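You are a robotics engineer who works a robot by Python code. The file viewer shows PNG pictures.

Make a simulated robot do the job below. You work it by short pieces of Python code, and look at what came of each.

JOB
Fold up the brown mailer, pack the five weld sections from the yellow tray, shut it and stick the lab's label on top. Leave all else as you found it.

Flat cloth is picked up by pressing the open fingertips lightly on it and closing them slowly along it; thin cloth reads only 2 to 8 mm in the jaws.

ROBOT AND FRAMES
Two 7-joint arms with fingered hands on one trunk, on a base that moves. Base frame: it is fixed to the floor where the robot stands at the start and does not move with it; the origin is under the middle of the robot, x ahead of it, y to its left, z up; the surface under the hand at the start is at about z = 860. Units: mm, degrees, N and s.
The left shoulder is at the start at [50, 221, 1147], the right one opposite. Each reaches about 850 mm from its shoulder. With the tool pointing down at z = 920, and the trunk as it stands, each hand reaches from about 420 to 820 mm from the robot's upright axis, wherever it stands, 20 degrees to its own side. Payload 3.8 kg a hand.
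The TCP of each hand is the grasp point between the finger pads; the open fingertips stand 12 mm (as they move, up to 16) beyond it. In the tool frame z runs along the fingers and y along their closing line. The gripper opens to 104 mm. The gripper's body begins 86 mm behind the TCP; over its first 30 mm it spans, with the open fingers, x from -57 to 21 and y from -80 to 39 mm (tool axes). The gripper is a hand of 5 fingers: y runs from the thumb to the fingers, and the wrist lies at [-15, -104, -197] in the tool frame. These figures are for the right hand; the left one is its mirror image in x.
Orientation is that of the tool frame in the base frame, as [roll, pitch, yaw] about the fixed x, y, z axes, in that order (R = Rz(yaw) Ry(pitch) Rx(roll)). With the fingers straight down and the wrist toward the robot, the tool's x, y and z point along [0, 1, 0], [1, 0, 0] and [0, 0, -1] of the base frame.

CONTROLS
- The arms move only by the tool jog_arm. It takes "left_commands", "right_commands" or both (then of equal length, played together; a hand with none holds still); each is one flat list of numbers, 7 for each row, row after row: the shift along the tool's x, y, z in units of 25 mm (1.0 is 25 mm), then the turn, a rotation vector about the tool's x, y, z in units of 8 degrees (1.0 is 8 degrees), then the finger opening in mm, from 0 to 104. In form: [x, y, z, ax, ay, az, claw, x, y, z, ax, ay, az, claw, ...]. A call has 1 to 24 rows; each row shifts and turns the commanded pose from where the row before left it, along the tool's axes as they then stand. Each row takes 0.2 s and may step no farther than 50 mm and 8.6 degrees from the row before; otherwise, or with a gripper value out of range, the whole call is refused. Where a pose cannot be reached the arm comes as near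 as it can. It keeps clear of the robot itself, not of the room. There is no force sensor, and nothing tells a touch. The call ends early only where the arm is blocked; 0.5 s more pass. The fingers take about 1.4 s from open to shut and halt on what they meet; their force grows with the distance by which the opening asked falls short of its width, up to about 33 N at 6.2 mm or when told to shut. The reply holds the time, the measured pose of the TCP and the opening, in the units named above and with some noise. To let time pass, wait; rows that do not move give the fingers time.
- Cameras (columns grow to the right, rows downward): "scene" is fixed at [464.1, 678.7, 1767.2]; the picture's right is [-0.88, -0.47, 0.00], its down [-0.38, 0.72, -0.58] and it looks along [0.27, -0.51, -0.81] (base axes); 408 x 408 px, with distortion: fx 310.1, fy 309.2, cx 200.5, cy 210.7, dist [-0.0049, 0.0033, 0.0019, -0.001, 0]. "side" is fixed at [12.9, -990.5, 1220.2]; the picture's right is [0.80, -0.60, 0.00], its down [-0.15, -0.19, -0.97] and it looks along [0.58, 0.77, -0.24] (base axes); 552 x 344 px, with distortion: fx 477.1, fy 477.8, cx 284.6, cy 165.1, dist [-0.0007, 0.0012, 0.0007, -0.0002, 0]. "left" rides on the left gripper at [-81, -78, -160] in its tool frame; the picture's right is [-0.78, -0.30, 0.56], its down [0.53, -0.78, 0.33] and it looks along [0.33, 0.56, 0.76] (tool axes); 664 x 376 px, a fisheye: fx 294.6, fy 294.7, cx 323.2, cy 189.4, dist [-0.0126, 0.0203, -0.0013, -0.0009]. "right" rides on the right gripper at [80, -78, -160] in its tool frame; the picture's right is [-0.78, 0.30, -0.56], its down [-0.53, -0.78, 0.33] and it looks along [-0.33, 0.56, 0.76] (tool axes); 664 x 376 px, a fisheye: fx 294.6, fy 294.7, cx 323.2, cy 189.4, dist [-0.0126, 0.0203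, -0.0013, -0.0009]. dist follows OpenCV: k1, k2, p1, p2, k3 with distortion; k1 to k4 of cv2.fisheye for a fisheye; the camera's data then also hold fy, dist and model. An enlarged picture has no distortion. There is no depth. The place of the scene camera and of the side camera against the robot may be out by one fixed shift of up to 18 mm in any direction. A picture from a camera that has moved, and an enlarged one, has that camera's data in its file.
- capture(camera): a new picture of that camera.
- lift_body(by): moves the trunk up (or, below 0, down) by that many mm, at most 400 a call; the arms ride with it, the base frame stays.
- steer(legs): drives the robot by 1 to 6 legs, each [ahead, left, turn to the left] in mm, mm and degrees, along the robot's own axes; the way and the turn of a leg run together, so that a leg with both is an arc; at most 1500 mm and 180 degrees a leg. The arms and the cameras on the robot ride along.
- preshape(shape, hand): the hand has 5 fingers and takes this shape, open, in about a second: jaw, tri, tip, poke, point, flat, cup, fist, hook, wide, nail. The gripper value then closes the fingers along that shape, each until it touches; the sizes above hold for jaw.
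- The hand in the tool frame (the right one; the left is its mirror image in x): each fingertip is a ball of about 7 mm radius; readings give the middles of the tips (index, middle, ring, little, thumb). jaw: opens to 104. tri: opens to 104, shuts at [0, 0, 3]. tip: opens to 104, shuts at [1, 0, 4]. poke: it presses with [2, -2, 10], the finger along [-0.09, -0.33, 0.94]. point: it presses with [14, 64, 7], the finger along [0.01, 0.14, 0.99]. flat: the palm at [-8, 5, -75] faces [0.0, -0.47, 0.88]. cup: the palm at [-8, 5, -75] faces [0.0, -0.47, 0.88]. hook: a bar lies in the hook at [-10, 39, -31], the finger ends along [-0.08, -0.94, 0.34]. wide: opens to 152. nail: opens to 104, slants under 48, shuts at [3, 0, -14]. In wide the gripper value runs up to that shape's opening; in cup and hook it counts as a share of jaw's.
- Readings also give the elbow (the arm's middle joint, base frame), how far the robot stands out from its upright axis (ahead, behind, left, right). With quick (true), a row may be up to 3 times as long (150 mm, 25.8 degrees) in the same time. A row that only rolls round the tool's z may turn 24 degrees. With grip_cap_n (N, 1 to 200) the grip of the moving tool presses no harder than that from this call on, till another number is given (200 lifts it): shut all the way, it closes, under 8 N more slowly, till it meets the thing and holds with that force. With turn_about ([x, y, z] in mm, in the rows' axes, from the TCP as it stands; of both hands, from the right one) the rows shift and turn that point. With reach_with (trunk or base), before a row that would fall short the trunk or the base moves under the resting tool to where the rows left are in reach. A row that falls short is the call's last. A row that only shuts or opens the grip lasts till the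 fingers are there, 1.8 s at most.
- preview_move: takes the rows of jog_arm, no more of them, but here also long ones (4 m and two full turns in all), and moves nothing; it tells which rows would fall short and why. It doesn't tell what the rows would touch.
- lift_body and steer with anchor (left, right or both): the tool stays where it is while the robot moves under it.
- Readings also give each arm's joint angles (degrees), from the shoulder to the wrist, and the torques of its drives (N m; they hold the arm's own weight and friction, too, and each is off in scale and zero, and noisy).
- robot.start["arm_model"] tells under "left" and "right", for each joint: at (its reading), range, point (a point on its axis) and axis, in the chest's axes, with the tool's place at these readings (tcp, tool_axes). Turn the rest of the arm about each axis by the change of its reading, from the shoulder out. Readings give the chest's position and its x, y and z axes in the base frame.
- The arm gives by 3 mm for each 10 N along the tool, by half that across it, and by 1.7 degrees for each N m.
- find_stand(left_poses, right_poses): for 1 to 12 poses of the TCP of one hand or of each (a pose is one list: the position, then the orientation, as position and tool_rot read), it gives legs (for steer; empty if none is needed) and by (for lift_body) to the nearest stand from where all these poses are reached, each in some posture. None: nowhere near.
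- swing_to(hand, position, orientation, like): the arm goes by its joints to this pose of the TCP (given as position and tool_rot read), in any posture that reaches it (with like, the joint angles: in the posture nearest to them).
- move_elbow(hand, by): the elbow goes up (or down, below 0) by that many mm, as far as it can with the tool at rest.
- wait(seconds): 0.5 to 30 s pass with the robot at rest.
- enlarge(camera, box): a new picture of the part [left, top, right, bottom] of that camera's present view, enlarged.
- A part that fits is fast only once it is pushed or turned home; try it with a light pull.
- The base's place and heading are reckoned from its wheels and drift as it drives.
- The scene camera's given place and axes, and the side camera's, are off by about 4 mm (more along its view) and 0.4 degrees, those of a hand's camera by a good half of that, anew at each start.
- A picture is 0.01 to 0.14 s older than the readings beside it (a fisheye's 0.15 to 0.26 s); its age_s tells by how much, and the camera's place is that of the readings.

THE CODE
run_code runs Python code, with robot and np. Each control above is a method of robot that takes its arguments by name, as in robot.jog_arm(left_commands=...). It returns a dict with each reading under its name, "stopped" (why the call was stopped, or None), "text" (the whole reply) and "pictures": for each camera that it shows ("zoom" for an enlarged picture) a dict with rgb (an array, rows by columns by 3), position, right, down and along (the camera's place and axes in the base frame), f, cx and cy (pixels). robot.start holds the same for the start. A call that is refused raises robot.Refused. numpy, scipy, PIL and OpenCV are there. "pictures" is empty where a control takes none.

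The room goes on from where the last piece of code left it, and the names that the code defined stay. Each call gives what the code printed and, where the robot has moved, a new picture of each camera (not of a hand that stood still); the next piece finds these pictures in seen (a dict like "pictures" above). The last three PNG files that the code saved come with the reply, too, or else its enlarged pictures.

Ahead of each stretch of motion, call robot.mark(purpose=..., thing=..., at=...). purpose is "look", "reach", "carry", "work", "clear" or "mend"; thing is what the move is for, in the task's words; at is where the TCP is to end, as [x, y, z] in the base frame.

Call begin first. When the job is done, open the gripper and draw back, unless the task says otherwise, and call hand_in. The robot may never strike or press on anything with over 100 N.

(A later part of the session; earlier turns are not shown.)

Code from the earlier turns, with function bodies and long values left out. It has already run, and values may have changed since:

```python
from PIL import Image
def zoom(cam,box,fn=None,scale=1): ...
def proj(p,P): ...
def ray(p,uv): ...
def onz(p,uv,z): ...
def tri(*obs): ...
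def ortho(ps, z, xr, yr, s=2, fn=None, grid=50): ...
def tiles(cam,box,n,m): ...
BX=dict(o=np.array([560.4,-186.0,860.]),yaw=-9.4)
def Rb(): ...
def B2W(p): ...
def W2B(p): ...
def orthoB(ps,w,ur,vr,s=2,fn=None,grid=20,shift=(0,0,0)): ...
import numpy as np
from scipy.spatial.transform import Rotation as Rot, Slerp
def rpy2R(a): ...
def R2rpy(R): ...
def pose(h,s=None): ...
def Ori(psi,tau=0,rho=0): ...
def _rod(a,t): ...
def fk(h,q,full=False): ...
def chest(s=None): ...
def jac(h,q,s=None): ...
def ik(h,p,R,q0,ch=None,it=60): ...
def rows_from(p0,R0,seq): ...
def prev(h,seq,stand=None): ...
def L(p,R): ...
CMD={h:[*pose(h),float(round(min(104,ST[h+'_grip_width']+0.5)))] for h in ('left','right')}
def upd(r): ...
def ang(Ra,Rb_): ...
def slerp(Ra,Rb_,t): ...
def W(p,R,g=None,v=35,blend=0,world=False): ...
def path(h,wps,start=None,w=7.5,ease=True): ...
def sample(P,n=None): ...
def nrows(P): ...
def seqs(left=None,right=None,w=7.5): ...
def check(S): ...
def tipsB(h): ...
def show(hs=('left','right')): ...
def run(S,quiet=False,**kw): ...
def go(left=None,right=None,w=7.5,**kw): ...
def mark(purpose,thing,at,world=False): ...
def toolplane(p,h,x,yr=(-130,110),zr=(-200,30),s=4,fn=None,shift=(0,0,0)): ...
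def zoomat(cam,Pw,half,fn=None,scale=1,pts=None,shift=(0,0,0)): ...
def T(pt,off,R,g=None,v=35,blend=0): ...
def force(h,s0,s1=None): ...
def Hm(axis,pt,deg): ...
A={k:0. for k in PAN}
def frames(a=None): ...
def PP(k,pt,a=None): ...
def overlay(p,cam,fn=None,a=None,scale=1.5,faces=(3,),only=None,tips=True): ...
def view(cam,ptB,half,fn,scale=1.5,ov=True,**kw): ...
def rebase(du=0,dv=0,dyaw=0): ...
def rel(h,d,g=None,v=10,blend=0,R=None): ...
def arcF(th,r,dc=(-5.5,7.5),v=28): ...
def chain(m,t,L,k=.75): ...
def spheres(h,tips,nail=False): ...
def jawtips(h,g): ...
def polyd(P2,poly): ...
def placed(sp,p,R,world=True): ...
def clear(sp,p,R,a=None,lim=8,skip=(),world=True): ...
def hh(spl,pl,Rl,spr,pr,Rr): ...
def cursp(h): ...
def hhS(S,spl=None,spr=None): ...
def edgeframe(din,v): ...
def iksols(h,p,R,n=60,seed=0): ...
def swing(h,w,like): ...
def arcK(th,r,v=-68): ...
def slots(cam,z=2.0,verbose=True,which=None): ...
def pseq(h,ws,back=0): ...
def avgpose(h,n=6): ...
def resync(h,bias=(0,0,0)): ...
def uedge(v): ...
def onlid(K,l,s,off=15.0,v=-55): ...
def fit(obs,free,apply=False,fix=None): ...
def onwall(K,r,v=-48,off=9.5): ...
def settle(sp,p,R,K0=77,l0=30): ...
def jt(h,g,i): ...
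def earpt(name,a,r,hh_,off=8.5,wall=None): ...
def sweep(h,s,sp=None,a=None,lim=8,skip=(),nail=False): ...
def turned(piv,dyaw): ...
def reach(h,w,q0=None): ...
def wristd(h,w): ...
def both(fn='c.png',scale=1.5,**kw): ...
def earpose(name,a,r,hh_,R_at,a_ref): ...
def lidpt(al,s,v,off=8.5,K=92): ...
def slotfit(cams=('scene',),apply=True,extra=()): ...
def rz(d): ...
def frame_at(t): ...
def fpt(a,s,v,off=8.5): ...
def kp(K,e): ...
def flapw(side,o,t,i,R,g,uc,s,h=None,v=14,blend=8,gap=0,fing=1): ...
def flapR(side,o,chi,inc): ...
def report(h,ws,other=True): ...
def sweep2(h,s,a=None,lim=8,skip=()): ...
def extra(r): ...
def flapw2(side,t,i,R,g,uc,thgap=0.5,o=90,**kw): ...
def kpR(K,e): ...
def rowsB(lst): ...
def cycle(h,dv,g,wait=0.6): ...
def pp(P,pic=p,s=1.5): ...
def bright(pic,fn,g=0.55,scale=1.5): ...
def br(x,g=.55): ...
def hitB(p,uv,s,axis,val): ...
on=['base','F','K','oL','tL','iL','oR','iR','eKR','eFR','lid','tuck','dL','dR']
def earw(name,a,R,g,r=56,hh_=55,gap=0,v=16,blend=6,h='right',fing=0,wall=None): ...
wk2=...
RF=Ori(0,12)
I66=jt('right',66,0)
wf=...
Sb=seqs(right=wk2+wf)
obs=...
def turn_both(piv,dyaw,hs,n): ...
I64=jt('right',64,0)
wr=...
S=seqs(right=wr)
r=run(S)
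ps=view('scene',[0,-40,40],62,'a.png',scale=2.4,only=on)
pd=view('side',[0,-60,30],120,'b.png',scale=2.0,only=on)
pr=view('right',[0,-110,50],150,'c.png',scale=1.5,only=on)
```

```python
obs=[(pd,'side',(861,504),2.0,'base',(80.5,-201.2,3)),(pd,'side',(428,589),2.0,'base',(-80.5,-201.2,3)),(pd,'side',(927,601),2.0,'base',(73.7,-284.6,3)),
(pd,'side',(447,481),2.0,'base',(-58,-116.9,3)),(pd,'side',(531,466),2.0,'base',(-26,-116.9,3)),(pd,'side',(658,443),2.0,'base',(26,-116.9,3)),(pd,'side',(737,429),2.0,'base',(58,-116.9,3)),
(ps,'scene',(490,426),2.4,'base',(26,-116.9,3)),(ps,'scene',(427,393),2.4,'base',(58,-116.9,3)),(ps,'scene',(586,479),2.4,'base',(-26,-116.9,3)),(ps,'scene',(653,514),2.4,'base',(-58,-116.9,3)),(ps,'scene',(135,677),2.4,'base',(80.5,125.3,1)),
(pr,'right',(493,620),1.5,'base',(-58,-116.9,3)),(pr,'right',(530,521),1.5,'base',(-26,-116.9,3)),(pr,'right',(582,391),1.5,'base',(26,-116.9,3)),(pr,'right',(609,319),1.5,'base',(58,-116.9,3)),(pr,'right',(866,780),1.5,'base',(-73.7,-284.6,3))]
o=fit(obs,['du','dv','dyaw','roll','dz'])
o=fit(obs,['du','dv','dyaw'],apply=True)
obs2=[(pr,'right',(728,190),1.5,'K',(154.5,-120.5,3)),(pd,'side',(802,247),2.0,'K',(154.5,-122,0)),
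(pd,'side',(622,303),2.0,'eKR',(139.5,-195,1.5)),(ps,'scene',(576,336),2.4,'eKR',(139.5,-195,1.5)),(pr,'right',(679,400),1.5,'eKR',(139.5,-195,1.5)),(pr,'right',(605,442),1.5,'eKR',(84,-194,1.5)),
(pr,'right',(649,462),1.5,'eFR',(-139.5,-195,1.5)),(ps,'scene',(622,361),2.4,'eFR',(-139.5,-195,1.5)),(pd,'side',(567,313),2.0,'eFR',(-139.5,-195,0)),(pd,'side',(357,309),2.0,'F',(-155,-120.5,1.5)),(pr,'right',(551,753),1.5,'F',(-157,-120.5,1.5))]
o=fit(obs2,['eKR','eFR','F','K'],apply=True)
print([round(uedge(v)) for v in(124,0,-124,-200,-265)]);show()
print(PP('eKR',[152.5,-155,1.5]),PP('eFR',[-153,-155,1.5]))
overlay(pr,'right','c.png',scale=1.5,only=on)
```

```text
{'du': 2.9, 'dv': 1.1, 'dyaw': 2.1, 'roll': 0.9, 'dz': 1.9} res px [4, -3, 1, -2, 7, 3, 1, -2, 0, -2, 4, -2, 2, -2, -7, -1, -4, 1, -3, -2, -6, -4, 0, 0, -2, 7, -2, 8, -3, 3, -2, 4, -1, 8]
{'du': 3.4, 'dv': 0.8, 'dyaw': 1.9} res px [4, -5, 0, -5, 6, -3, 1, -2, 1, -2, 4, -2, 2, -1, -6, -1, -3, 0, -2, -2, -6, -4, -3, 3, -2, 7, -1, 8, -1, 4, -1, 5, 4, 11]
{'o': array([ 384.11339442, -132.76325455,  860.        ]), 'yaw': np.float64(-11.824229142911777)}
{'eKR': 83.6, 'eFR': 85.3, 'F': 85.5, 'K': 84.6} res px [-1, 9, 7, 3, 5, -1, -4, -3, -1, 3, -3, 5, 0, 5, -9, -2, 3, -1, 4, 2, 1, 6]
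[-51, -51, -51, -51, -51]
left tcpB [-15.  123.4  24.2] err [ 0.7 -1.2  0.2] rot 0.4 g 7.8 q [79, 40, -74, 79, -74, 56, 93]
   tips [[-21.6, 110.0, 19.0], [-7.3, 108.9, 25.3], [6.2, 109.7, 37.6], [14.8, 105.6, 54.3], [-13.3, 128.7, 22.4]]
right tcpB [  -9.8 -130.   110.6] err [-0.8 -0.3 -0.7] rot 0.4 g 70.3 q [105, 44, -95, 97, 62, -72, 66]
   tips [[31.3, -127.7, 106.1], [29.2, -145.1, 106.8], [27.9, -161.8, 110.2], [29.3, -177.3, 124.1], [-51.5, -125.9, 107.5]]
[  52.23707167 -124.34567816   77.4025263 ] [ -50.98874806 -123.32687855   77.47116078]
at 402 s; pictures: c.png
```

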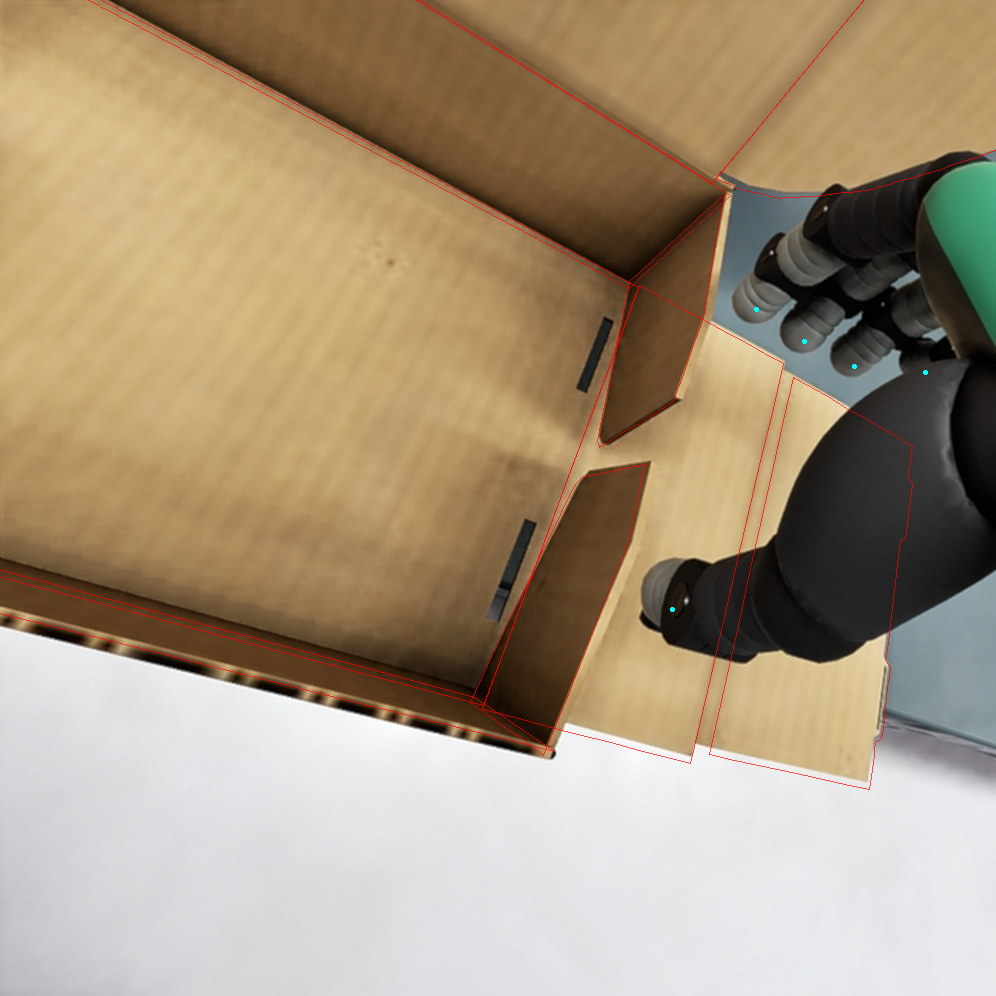

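```python
RE=Ori(-4.5,0.3)
we=[T([46,-125,92],jt('right',78,0),RE,78,v=10,blend=3),T([46,-125,85],jt('right',78,0),RE,78,v=4),T([41,-124.6,77],jt('right',68,0),RE,68,v=3)]
S=seqs(right=we)
for (p,R,g) in S['right']: print(W2B(p+R@jt('right',g,0)).round(1),W2B(p+R@jt('right',g,4)).round(1),round(g,1))
mark('work','front and back walls of the mailer',we[-1]['p'],world=True)
r=run({'left':[tuple(CMD['left'])]},grip_cap_n=3,quiet=True)
r=run(S);extra(r);show(['left'])
A.update(F=90,K=90)
p2=zoomat('left',B2W([-76,120,79]),40); bright(p2,'a.png',scale=1.2)
pd=view('side',[0,-60,30],100,'b.png',scale=2.0,only=on)
pr=view('right',[0,-110,50],150,'c.png',scale=1.5,only=on)
```

```text
[  35.8 -127.2  103.9] [ -49.9 -124.9  104.8] 70.5
[  42.1 -125.9   96.5] [ -48.2 -124.1   97.2] 75.2
[  45.9 -125.    90.3] [ -47.2 -123.7   90.8] 77.9
[  46.  -125.    86.7] [ -47.2 -123.7   87.3] 78.0
[  45.2 -124.9   83.7] [ -46.4 -123.7   84.2] 76.4
[  43.5 -124.8   81.1] [ -44.7 -123.9   81.6] 73.1
[  41.9 -124.7   78.4] [ -43.1 -124.    79. ] 69.8
[  41.  -124.6   77. ] [ -42.2 -124.1   77.6] 68.0
t 404.9
right tcpB [  -0.  -126.4   85.7] err [0.4 0.9 5.6] rot 0.6 g 59.8 q [102, 42, -97, 95, 59, -68, 66]
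   tips [[38.1, -123.6, 81.9], [38.5, -140.1, 81.3], [39.9, -158.5, 85.4], [40.7, -171.5, 99.3], [-33.5, -124.0, 82.6]]
left tcpB [-14.9 124.2  24.5] err [ 0.9 -0.5  0.5] rot 0.4 g 9.2 q [79, 40, -74, 78, -74, 56, 93]
   tips [[-22.8, 108.7, 19.0], [-5.6, 109.6, 26.3], [6.4, 106.1, 36.8], [14.7, 105.6, 53.7], [-12.1, 130.9, 21.9]]
at 405 s; pictures: scene, right, side, a.png, b.png, c.png
```

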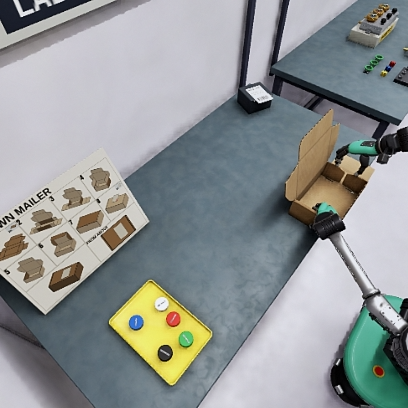

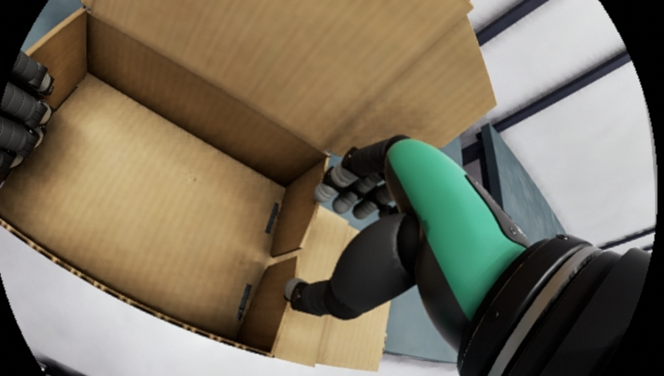

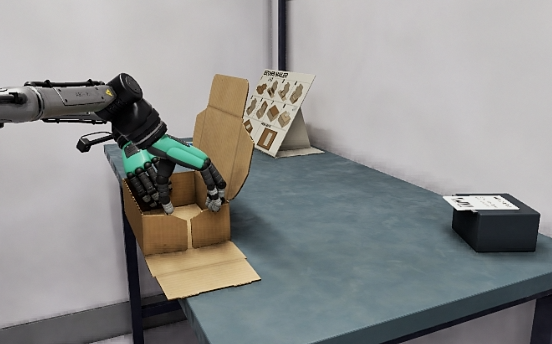

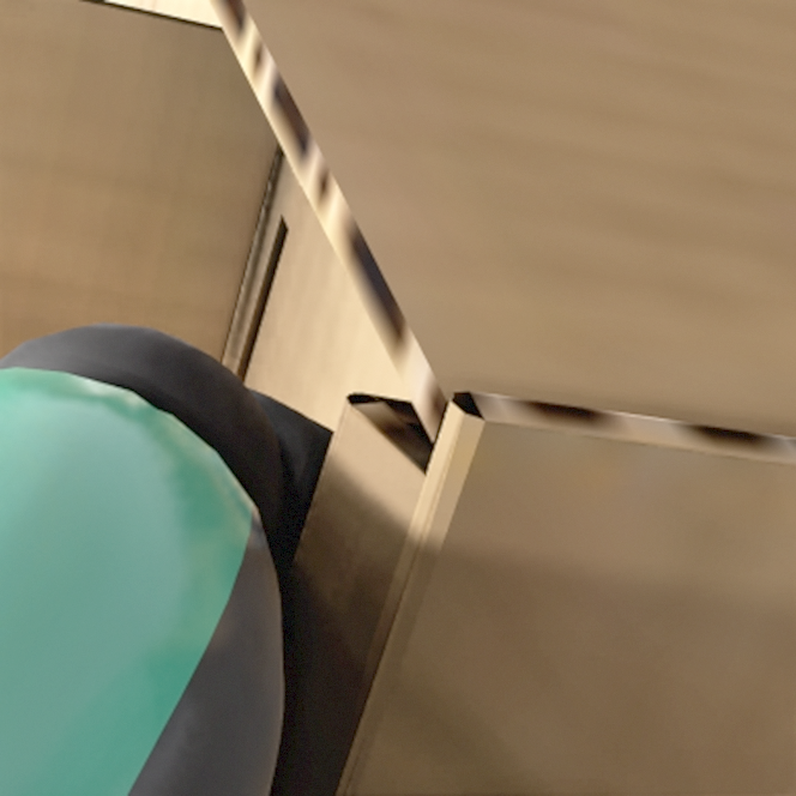

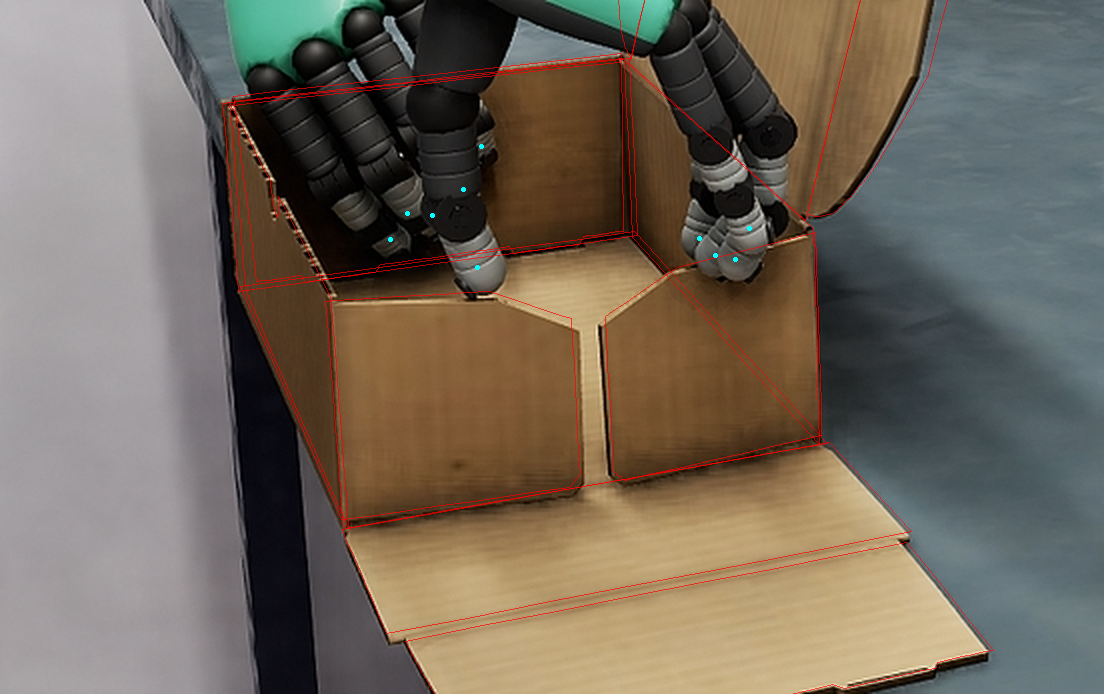

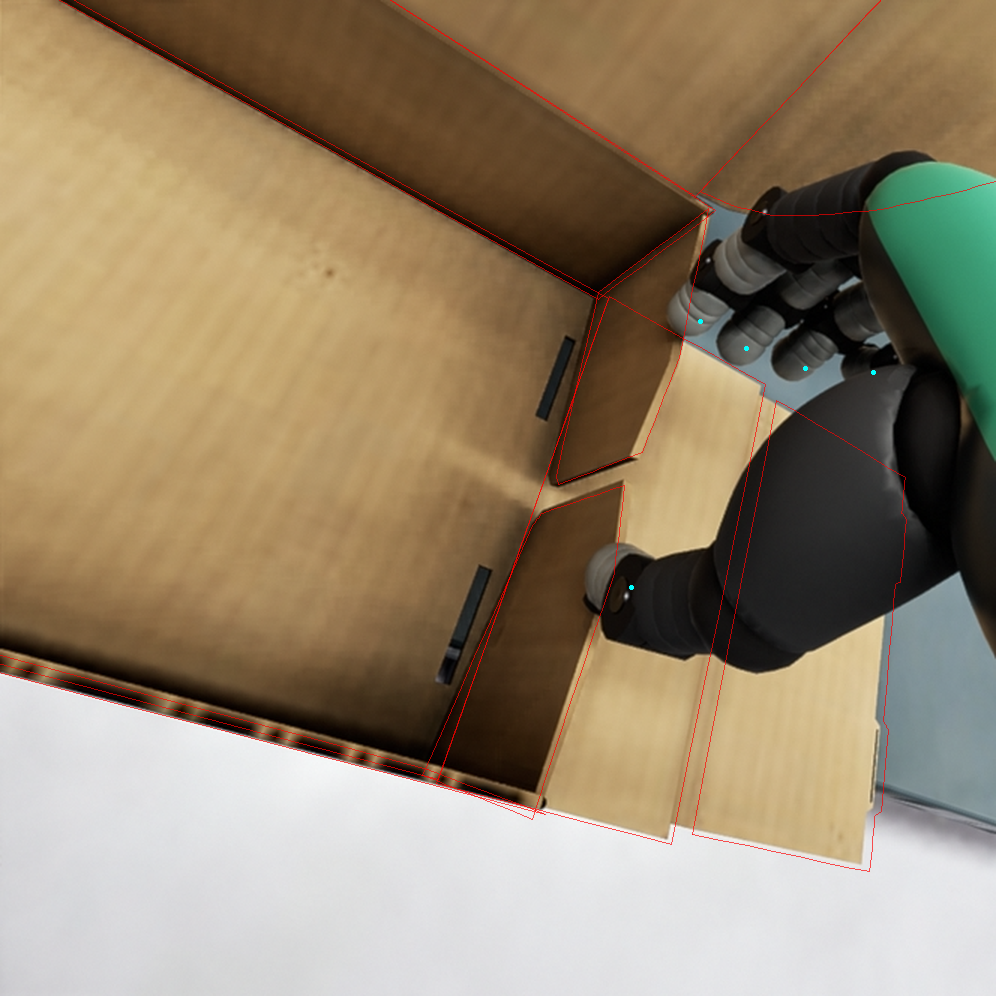

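```python
p3a=zoomat('side',B2W([42,114,5]),23)
w=rel('left',[0,0,-9],v=3)
mark('work','left side wall of the mailer',w['p'],world=True)
r=go(left=[w]);extra(r)
p2=zoomat('left',B2W([-70,120,79]),40); bright(p2,'a.png',scale=1.2)
p3=zoomat('side',B2W([42,114,5]),23)
im=Image.fromarray(np.vstack([br(p3a['rgb']),br(p3['rgb'])]));im.resize((int(im.width*1.7),int(im.height*1.7)),Image.LANCZOS).save('c.png')
p1=zoomat('right',B2W([0,114,40]),70); bright(p1,'b.png',scale=1.4)
```

```text
t 406.0
left tcpB [-14.3 122.5  21.5] err [ 1.4 -2.1  6.5] rot 0.8 g 9.3 q [78, 40, -74, 78, -74, 56, 93]
   tips [[-21.8, 107.7, 16.8], [-5.1, 108.0, 23.3], [7.0, 104.5, 33.8], [15.4, 104.2, 50.6], [-11.6, 129.3, 18.8]]
at 406 s; pictures: scene, right, side, a.png, c.png, b.png
```

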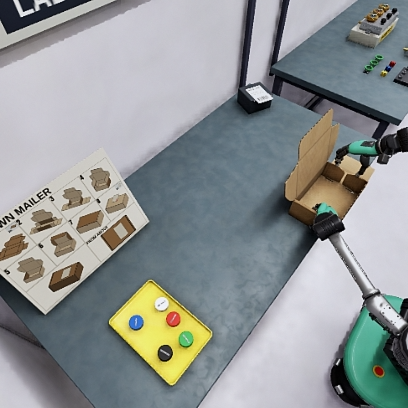

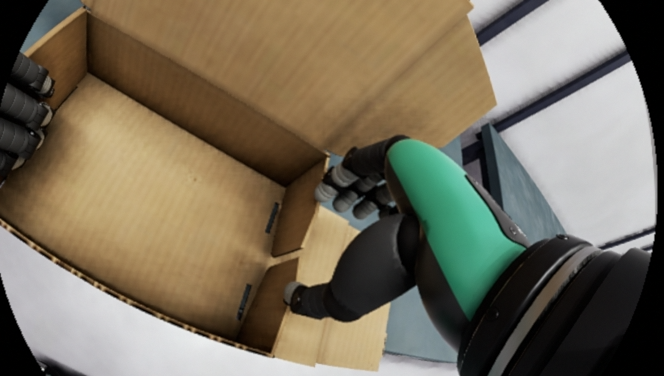

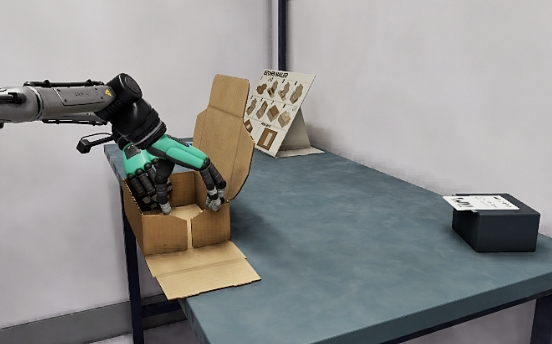

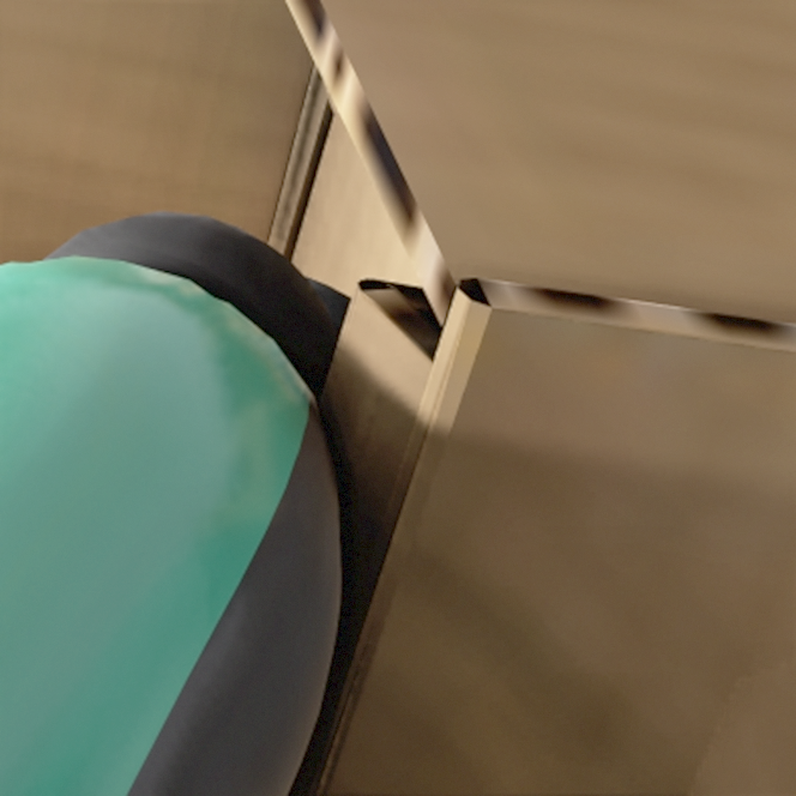

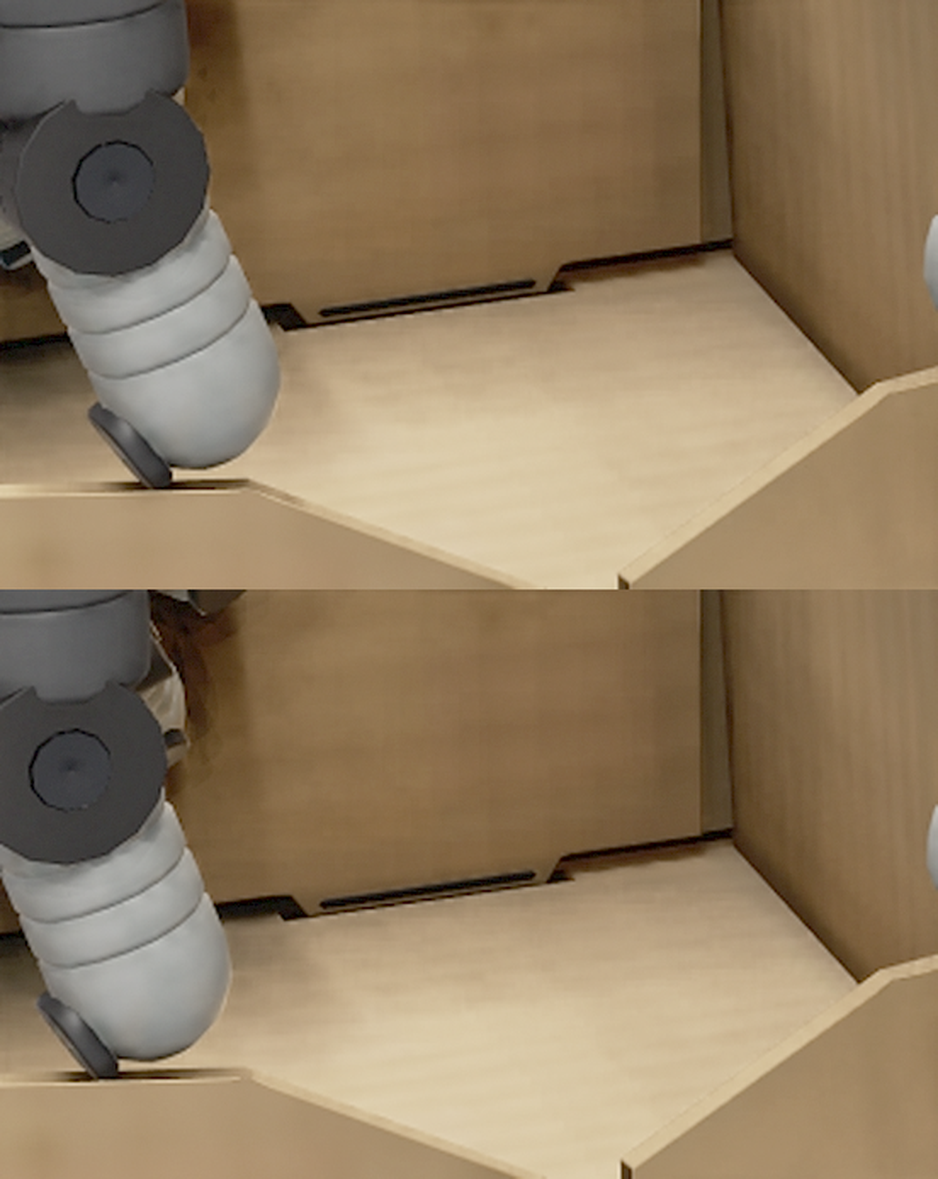

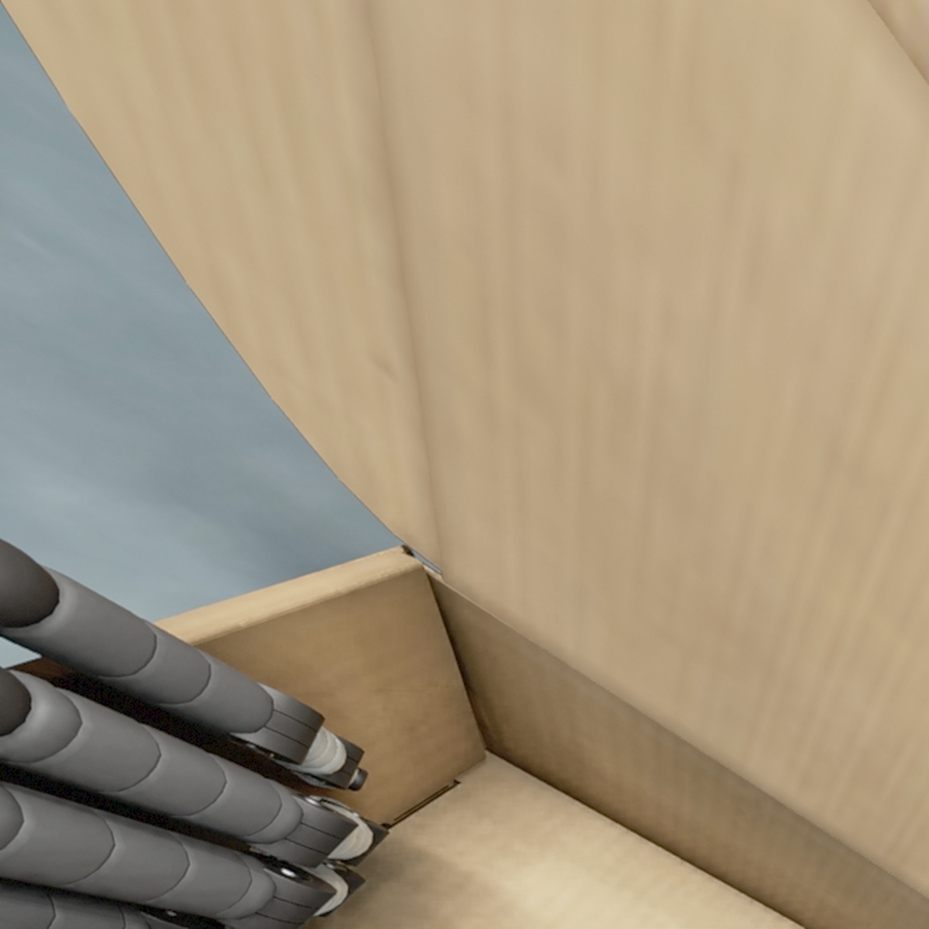

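```python
w=rel('left',[-1,1,-8],v=3)
mark('work','left side wall of the mailer',w['p'],world=True)
r=go(left=[w]);extra(r);show(['right'])
p2=zoomat('left',B2W([-70,120,79]),40); bright(p2,'a.png',scale=1.2)
p3a=p3;p3=zoomat('side',B2W([42,114,5]),23)
im=Image.fromarray(np.vstack([br(p3a['rgb']),br(p3['rgb'])]));im.resize((int(im.width*1.7),int(im.height*1.7)),Image.LANCZOS).save('c.png')
p1=view('side',[0,0,40],80,'b.png',scale=2,ov=False)
```

```text
t 407.6
left tcpB [-16.7 123.5  18.4] err [ 0.1 -2.2 11.4] rot 1.3 g 8.0 q [78, 40, -74, 77, -73, 56, 93]
   tips [[-24.1, 108.6, 13.8], [-7.4, 108.9, 20.2], [4.3, 106.2, 30.8], [13.4, 105.3, 47.3], [-13.9, 130.2, 15.7]]
right tcpB [  -0.3 -126.6   85.7] err [0.1 0.8 5.6] rot 0.6 g 62.9 q [102, 42, -97, 95, 59, -68, 67]
   tips [[38.9, -124.1, 82.4], [39.3, -140.9, 82.5], [39.6, -158.7, 85.5], [40.4, -171.7, 99.4], [-37.9, -123.8, 82.9]]
at 408 s; pictures: scene, side, a.png, c.png, b.png
```

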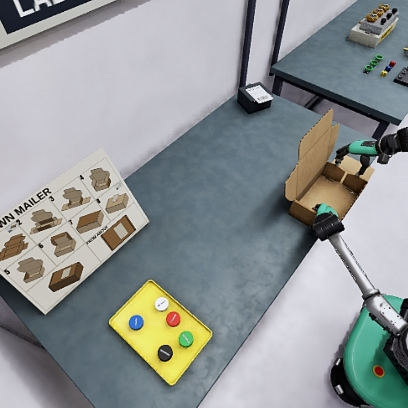

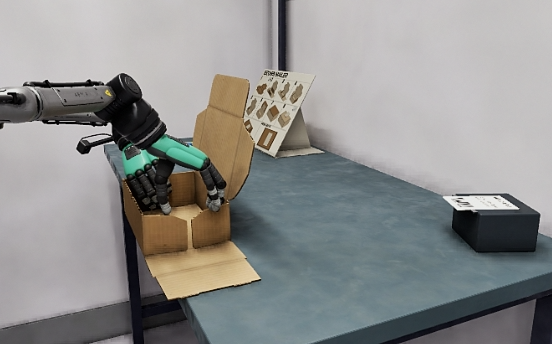

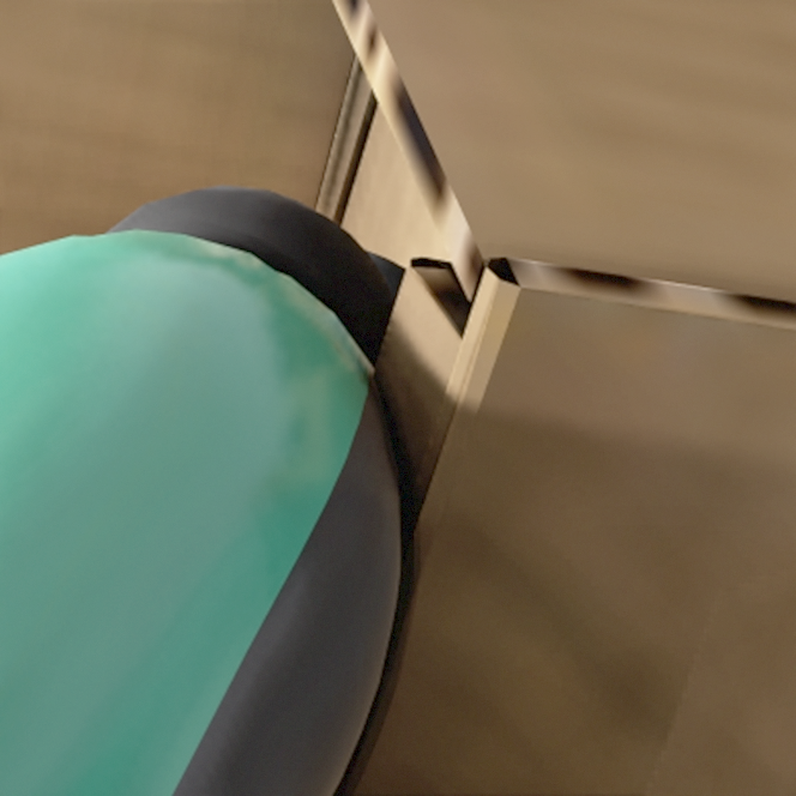

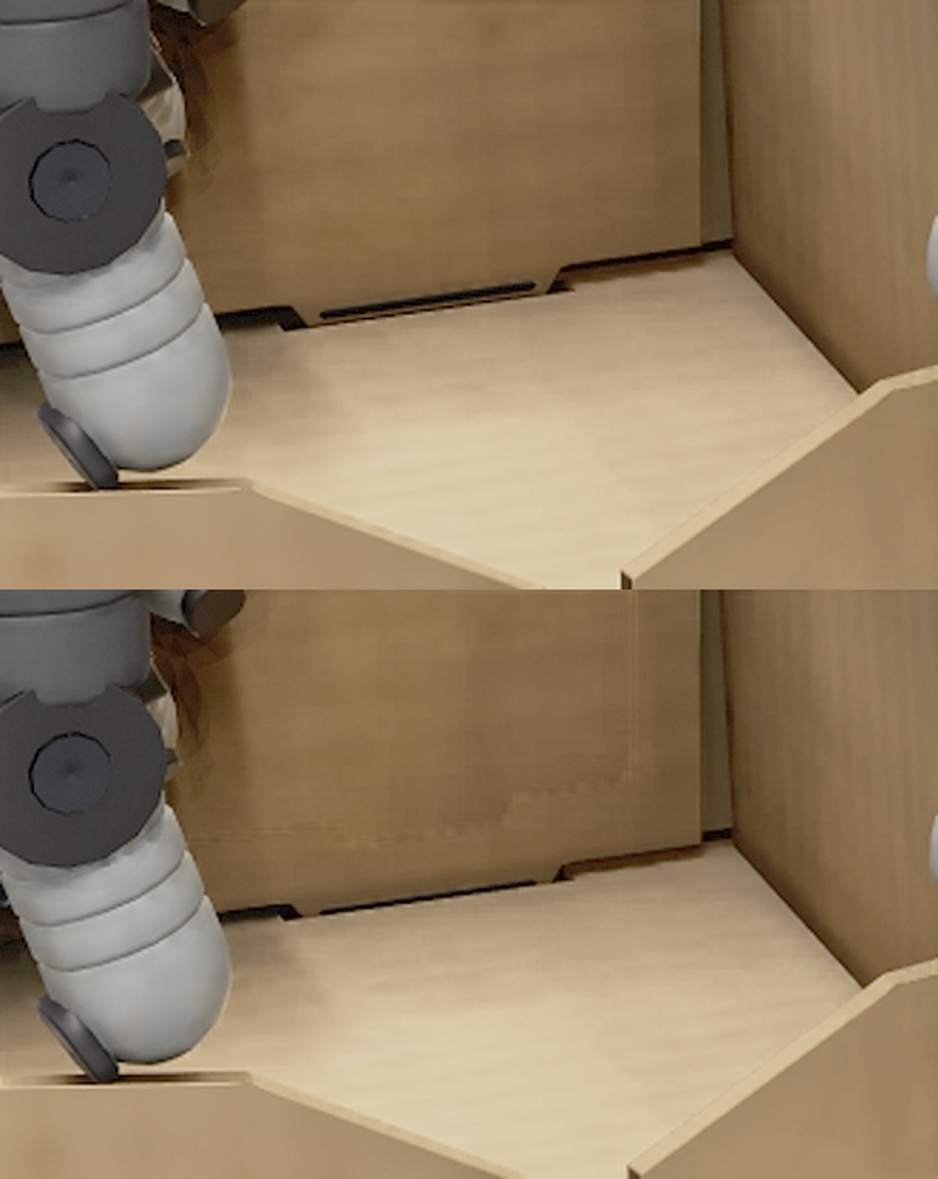

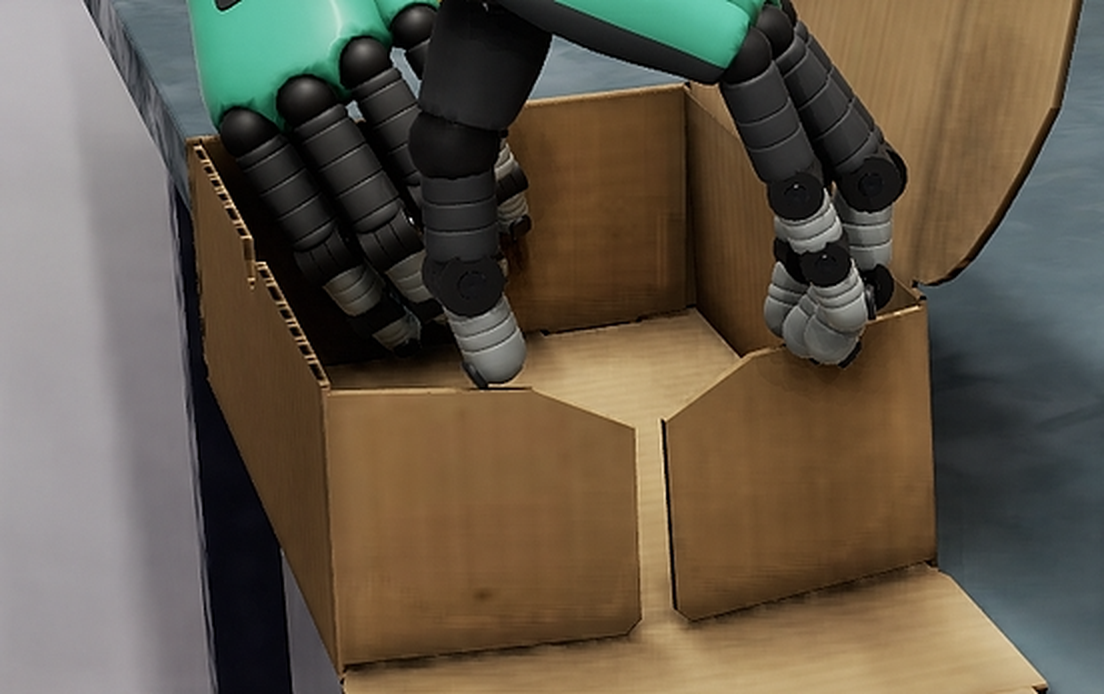

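```python
w=rel('left',[-0.5,1,-6],v=2)
mark('work','left side wall of the mailer',w['p'],world=True)
r=go(left=[w]);extra(r);show(['right'])
p2=zoomat('left',B2W([-70,120,79]),40); bright(p2,'a.png',scale=1.2)
p3a=p3;p3=zoomat('side',B2W([42,114,5]),23)
im=Image.fromarray(np.vstack([br(p3a['rgb']),br(p3['rgb'])]));im.resize((int(im.width*1.7),int(im.height*1.7)),Image.LANCZOS).save('c.png')
p1=zoomat('side',B2W([-32,114,8]),23);bright(p1,'b.png',scale=1.7,g=.45)
```

```text
t 408.7
left tcpB [-16.6 122.8  17.7] err [ 0.6 -3.9 16.7] rot 1.9 g 7.6 q [78, 40, -74, 77, -73, 56, 93]
   tips [[-24.1, 107.9, 13.2], [-7.2, 108.3, 19.4], [4.5, 105.6, 30.0], [13.7, 104.8, 46.4], [-12.5, 129.7, 15.7]]
right tcpB [  -1.8 -127.1   86.3] err [-1.4  0.3  6.2] rot 0.6 g 63.0 q [102, 42, -97, 95, 59, -68, 67]
   tips [[37.4, -124.6, 82.9], [37.7, -141.4, 83.0], [38.1, -159.2, 86.0], [38.9, -172.2, 99.9], [-39.5, -124.4, 83.5]]
at 409 s; pictures: scene, side, a.png, c.png, b.png
```

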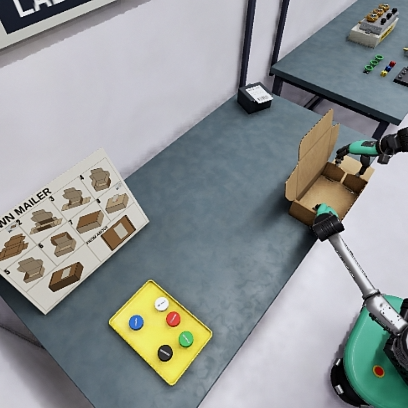

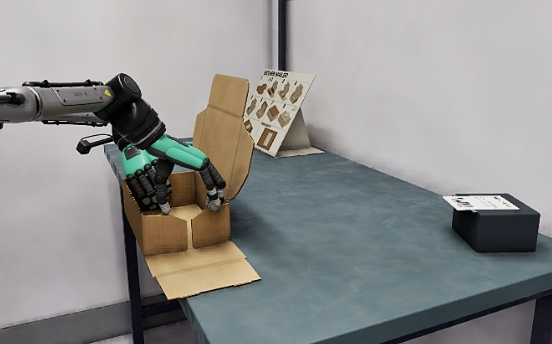

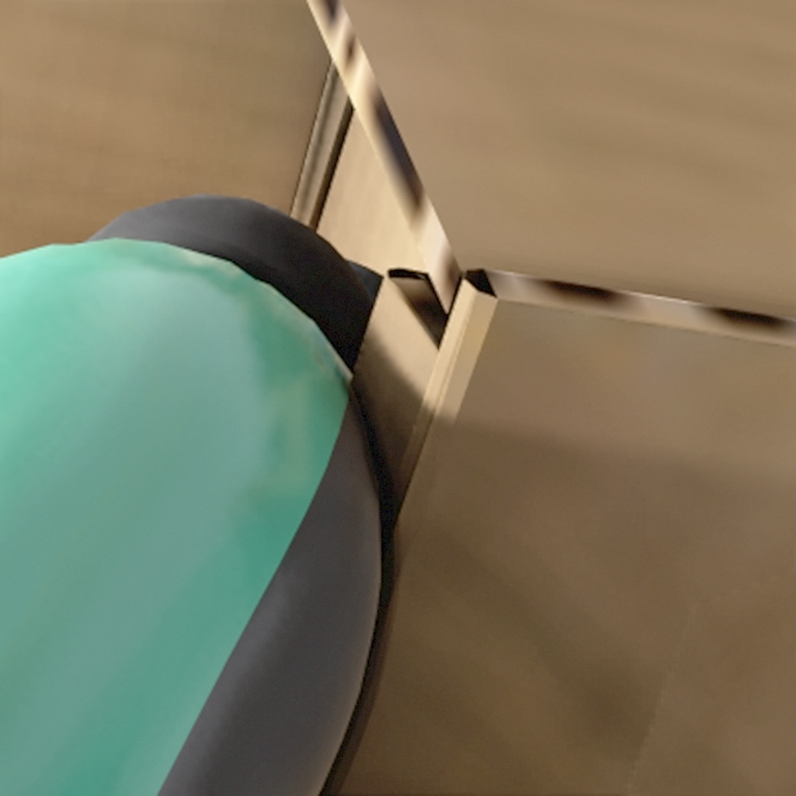

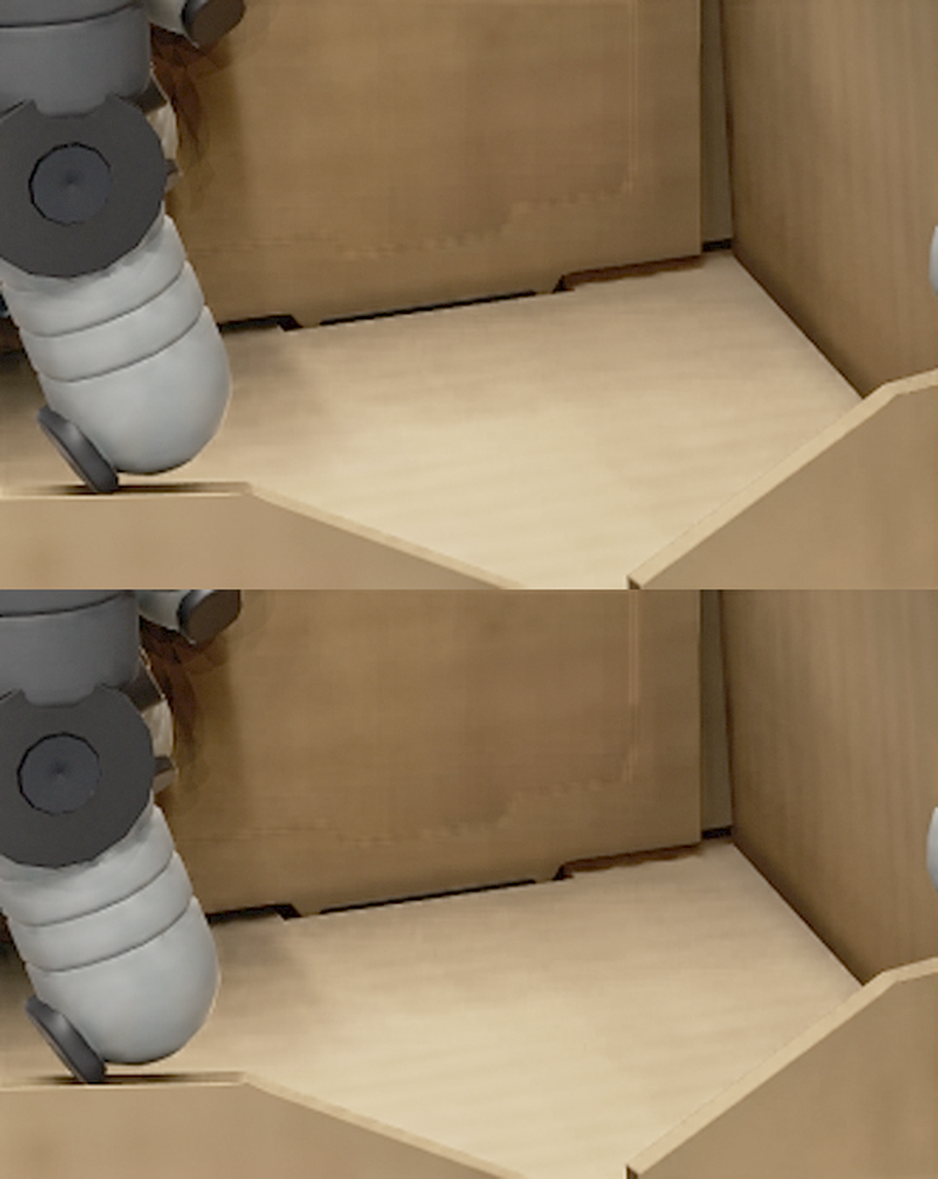

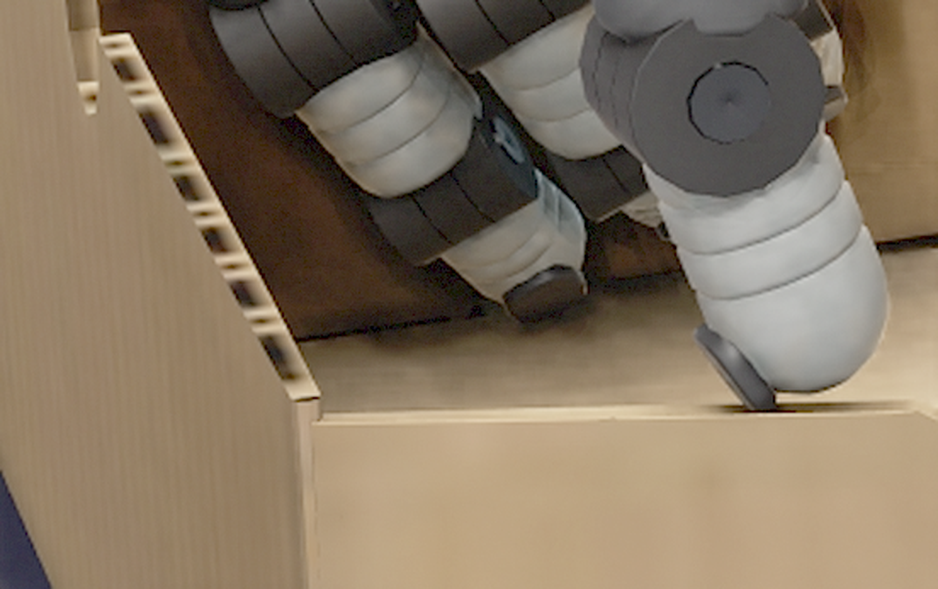

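```python
def striptilt(p,a,b,s):
    a=hitB(p,a,s,0,-76.5);b=hitB(p,b,s,0,-76.5);return a.round(1),b.round(1),round(float(np.degrees(np.arctan2(a[2]-b[2],b[1]-a[1]))),1)
p2b=zoomat('left',B2W([-78,120,82]),20); bright(p2b,'a.png',scale=1.2)
print(striptilt(p2,(388,277),(440,345),1.2))
w=rel('left',[1.5,-2,23],v=7)
mark('work','left side wall of the mailer',w['p'],world=True)
r=go(left=[w]);extra(r);show(['right'])
p2=zoomat('left',B2W([-78,120,82]),20); bright(p2,'b.png',scale=1.2)
p3a=p3;p3=zoomat('side',B2W([42,114,5]),23)
im=Image.fromarray(np.vstack([br(p3a['rgb']),br(p3['rgb'])]));im.resize((int(im.width*1.7),int(im.height*1.7)),Image.LANCZOS).save('c.png')
```

```text
(array([-76.5, 118.6,  82. ]), array([-76.5, 124.2,  80.8]), 12.5)
t 410.1
left tcpB [-16.5 123.5  20.9] err [-0.7 -1.1 -3.1] rot 0.5 g 6.7 q [79, 40, -74, 78, -74, 56, 93]
   tips [[-24.4, 108.2, 15.2], [-7.2, 108.9, 22.6], [4.3, 106.0, 33.3], [13.2, 105.0, 50.0], [-13.3, 130.3, 17.8]]
right tcpB [   1.4 -126.7   86.3] err [1.7 0.6 6.2] rot 0.4 g 63.5 q [102, 42, -97, 95, 59, -68, 67]
   tips [[39.8, -124.6, 82.1], [40.9, -141.0, 83.0], [41.3, -158.8, 86.0], [42.2, -171.7, 99.9], [-36.8, -123.8, 83.6]]
at 410 s; pictures: scene, left, side, a.png, b.png, c.png
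```

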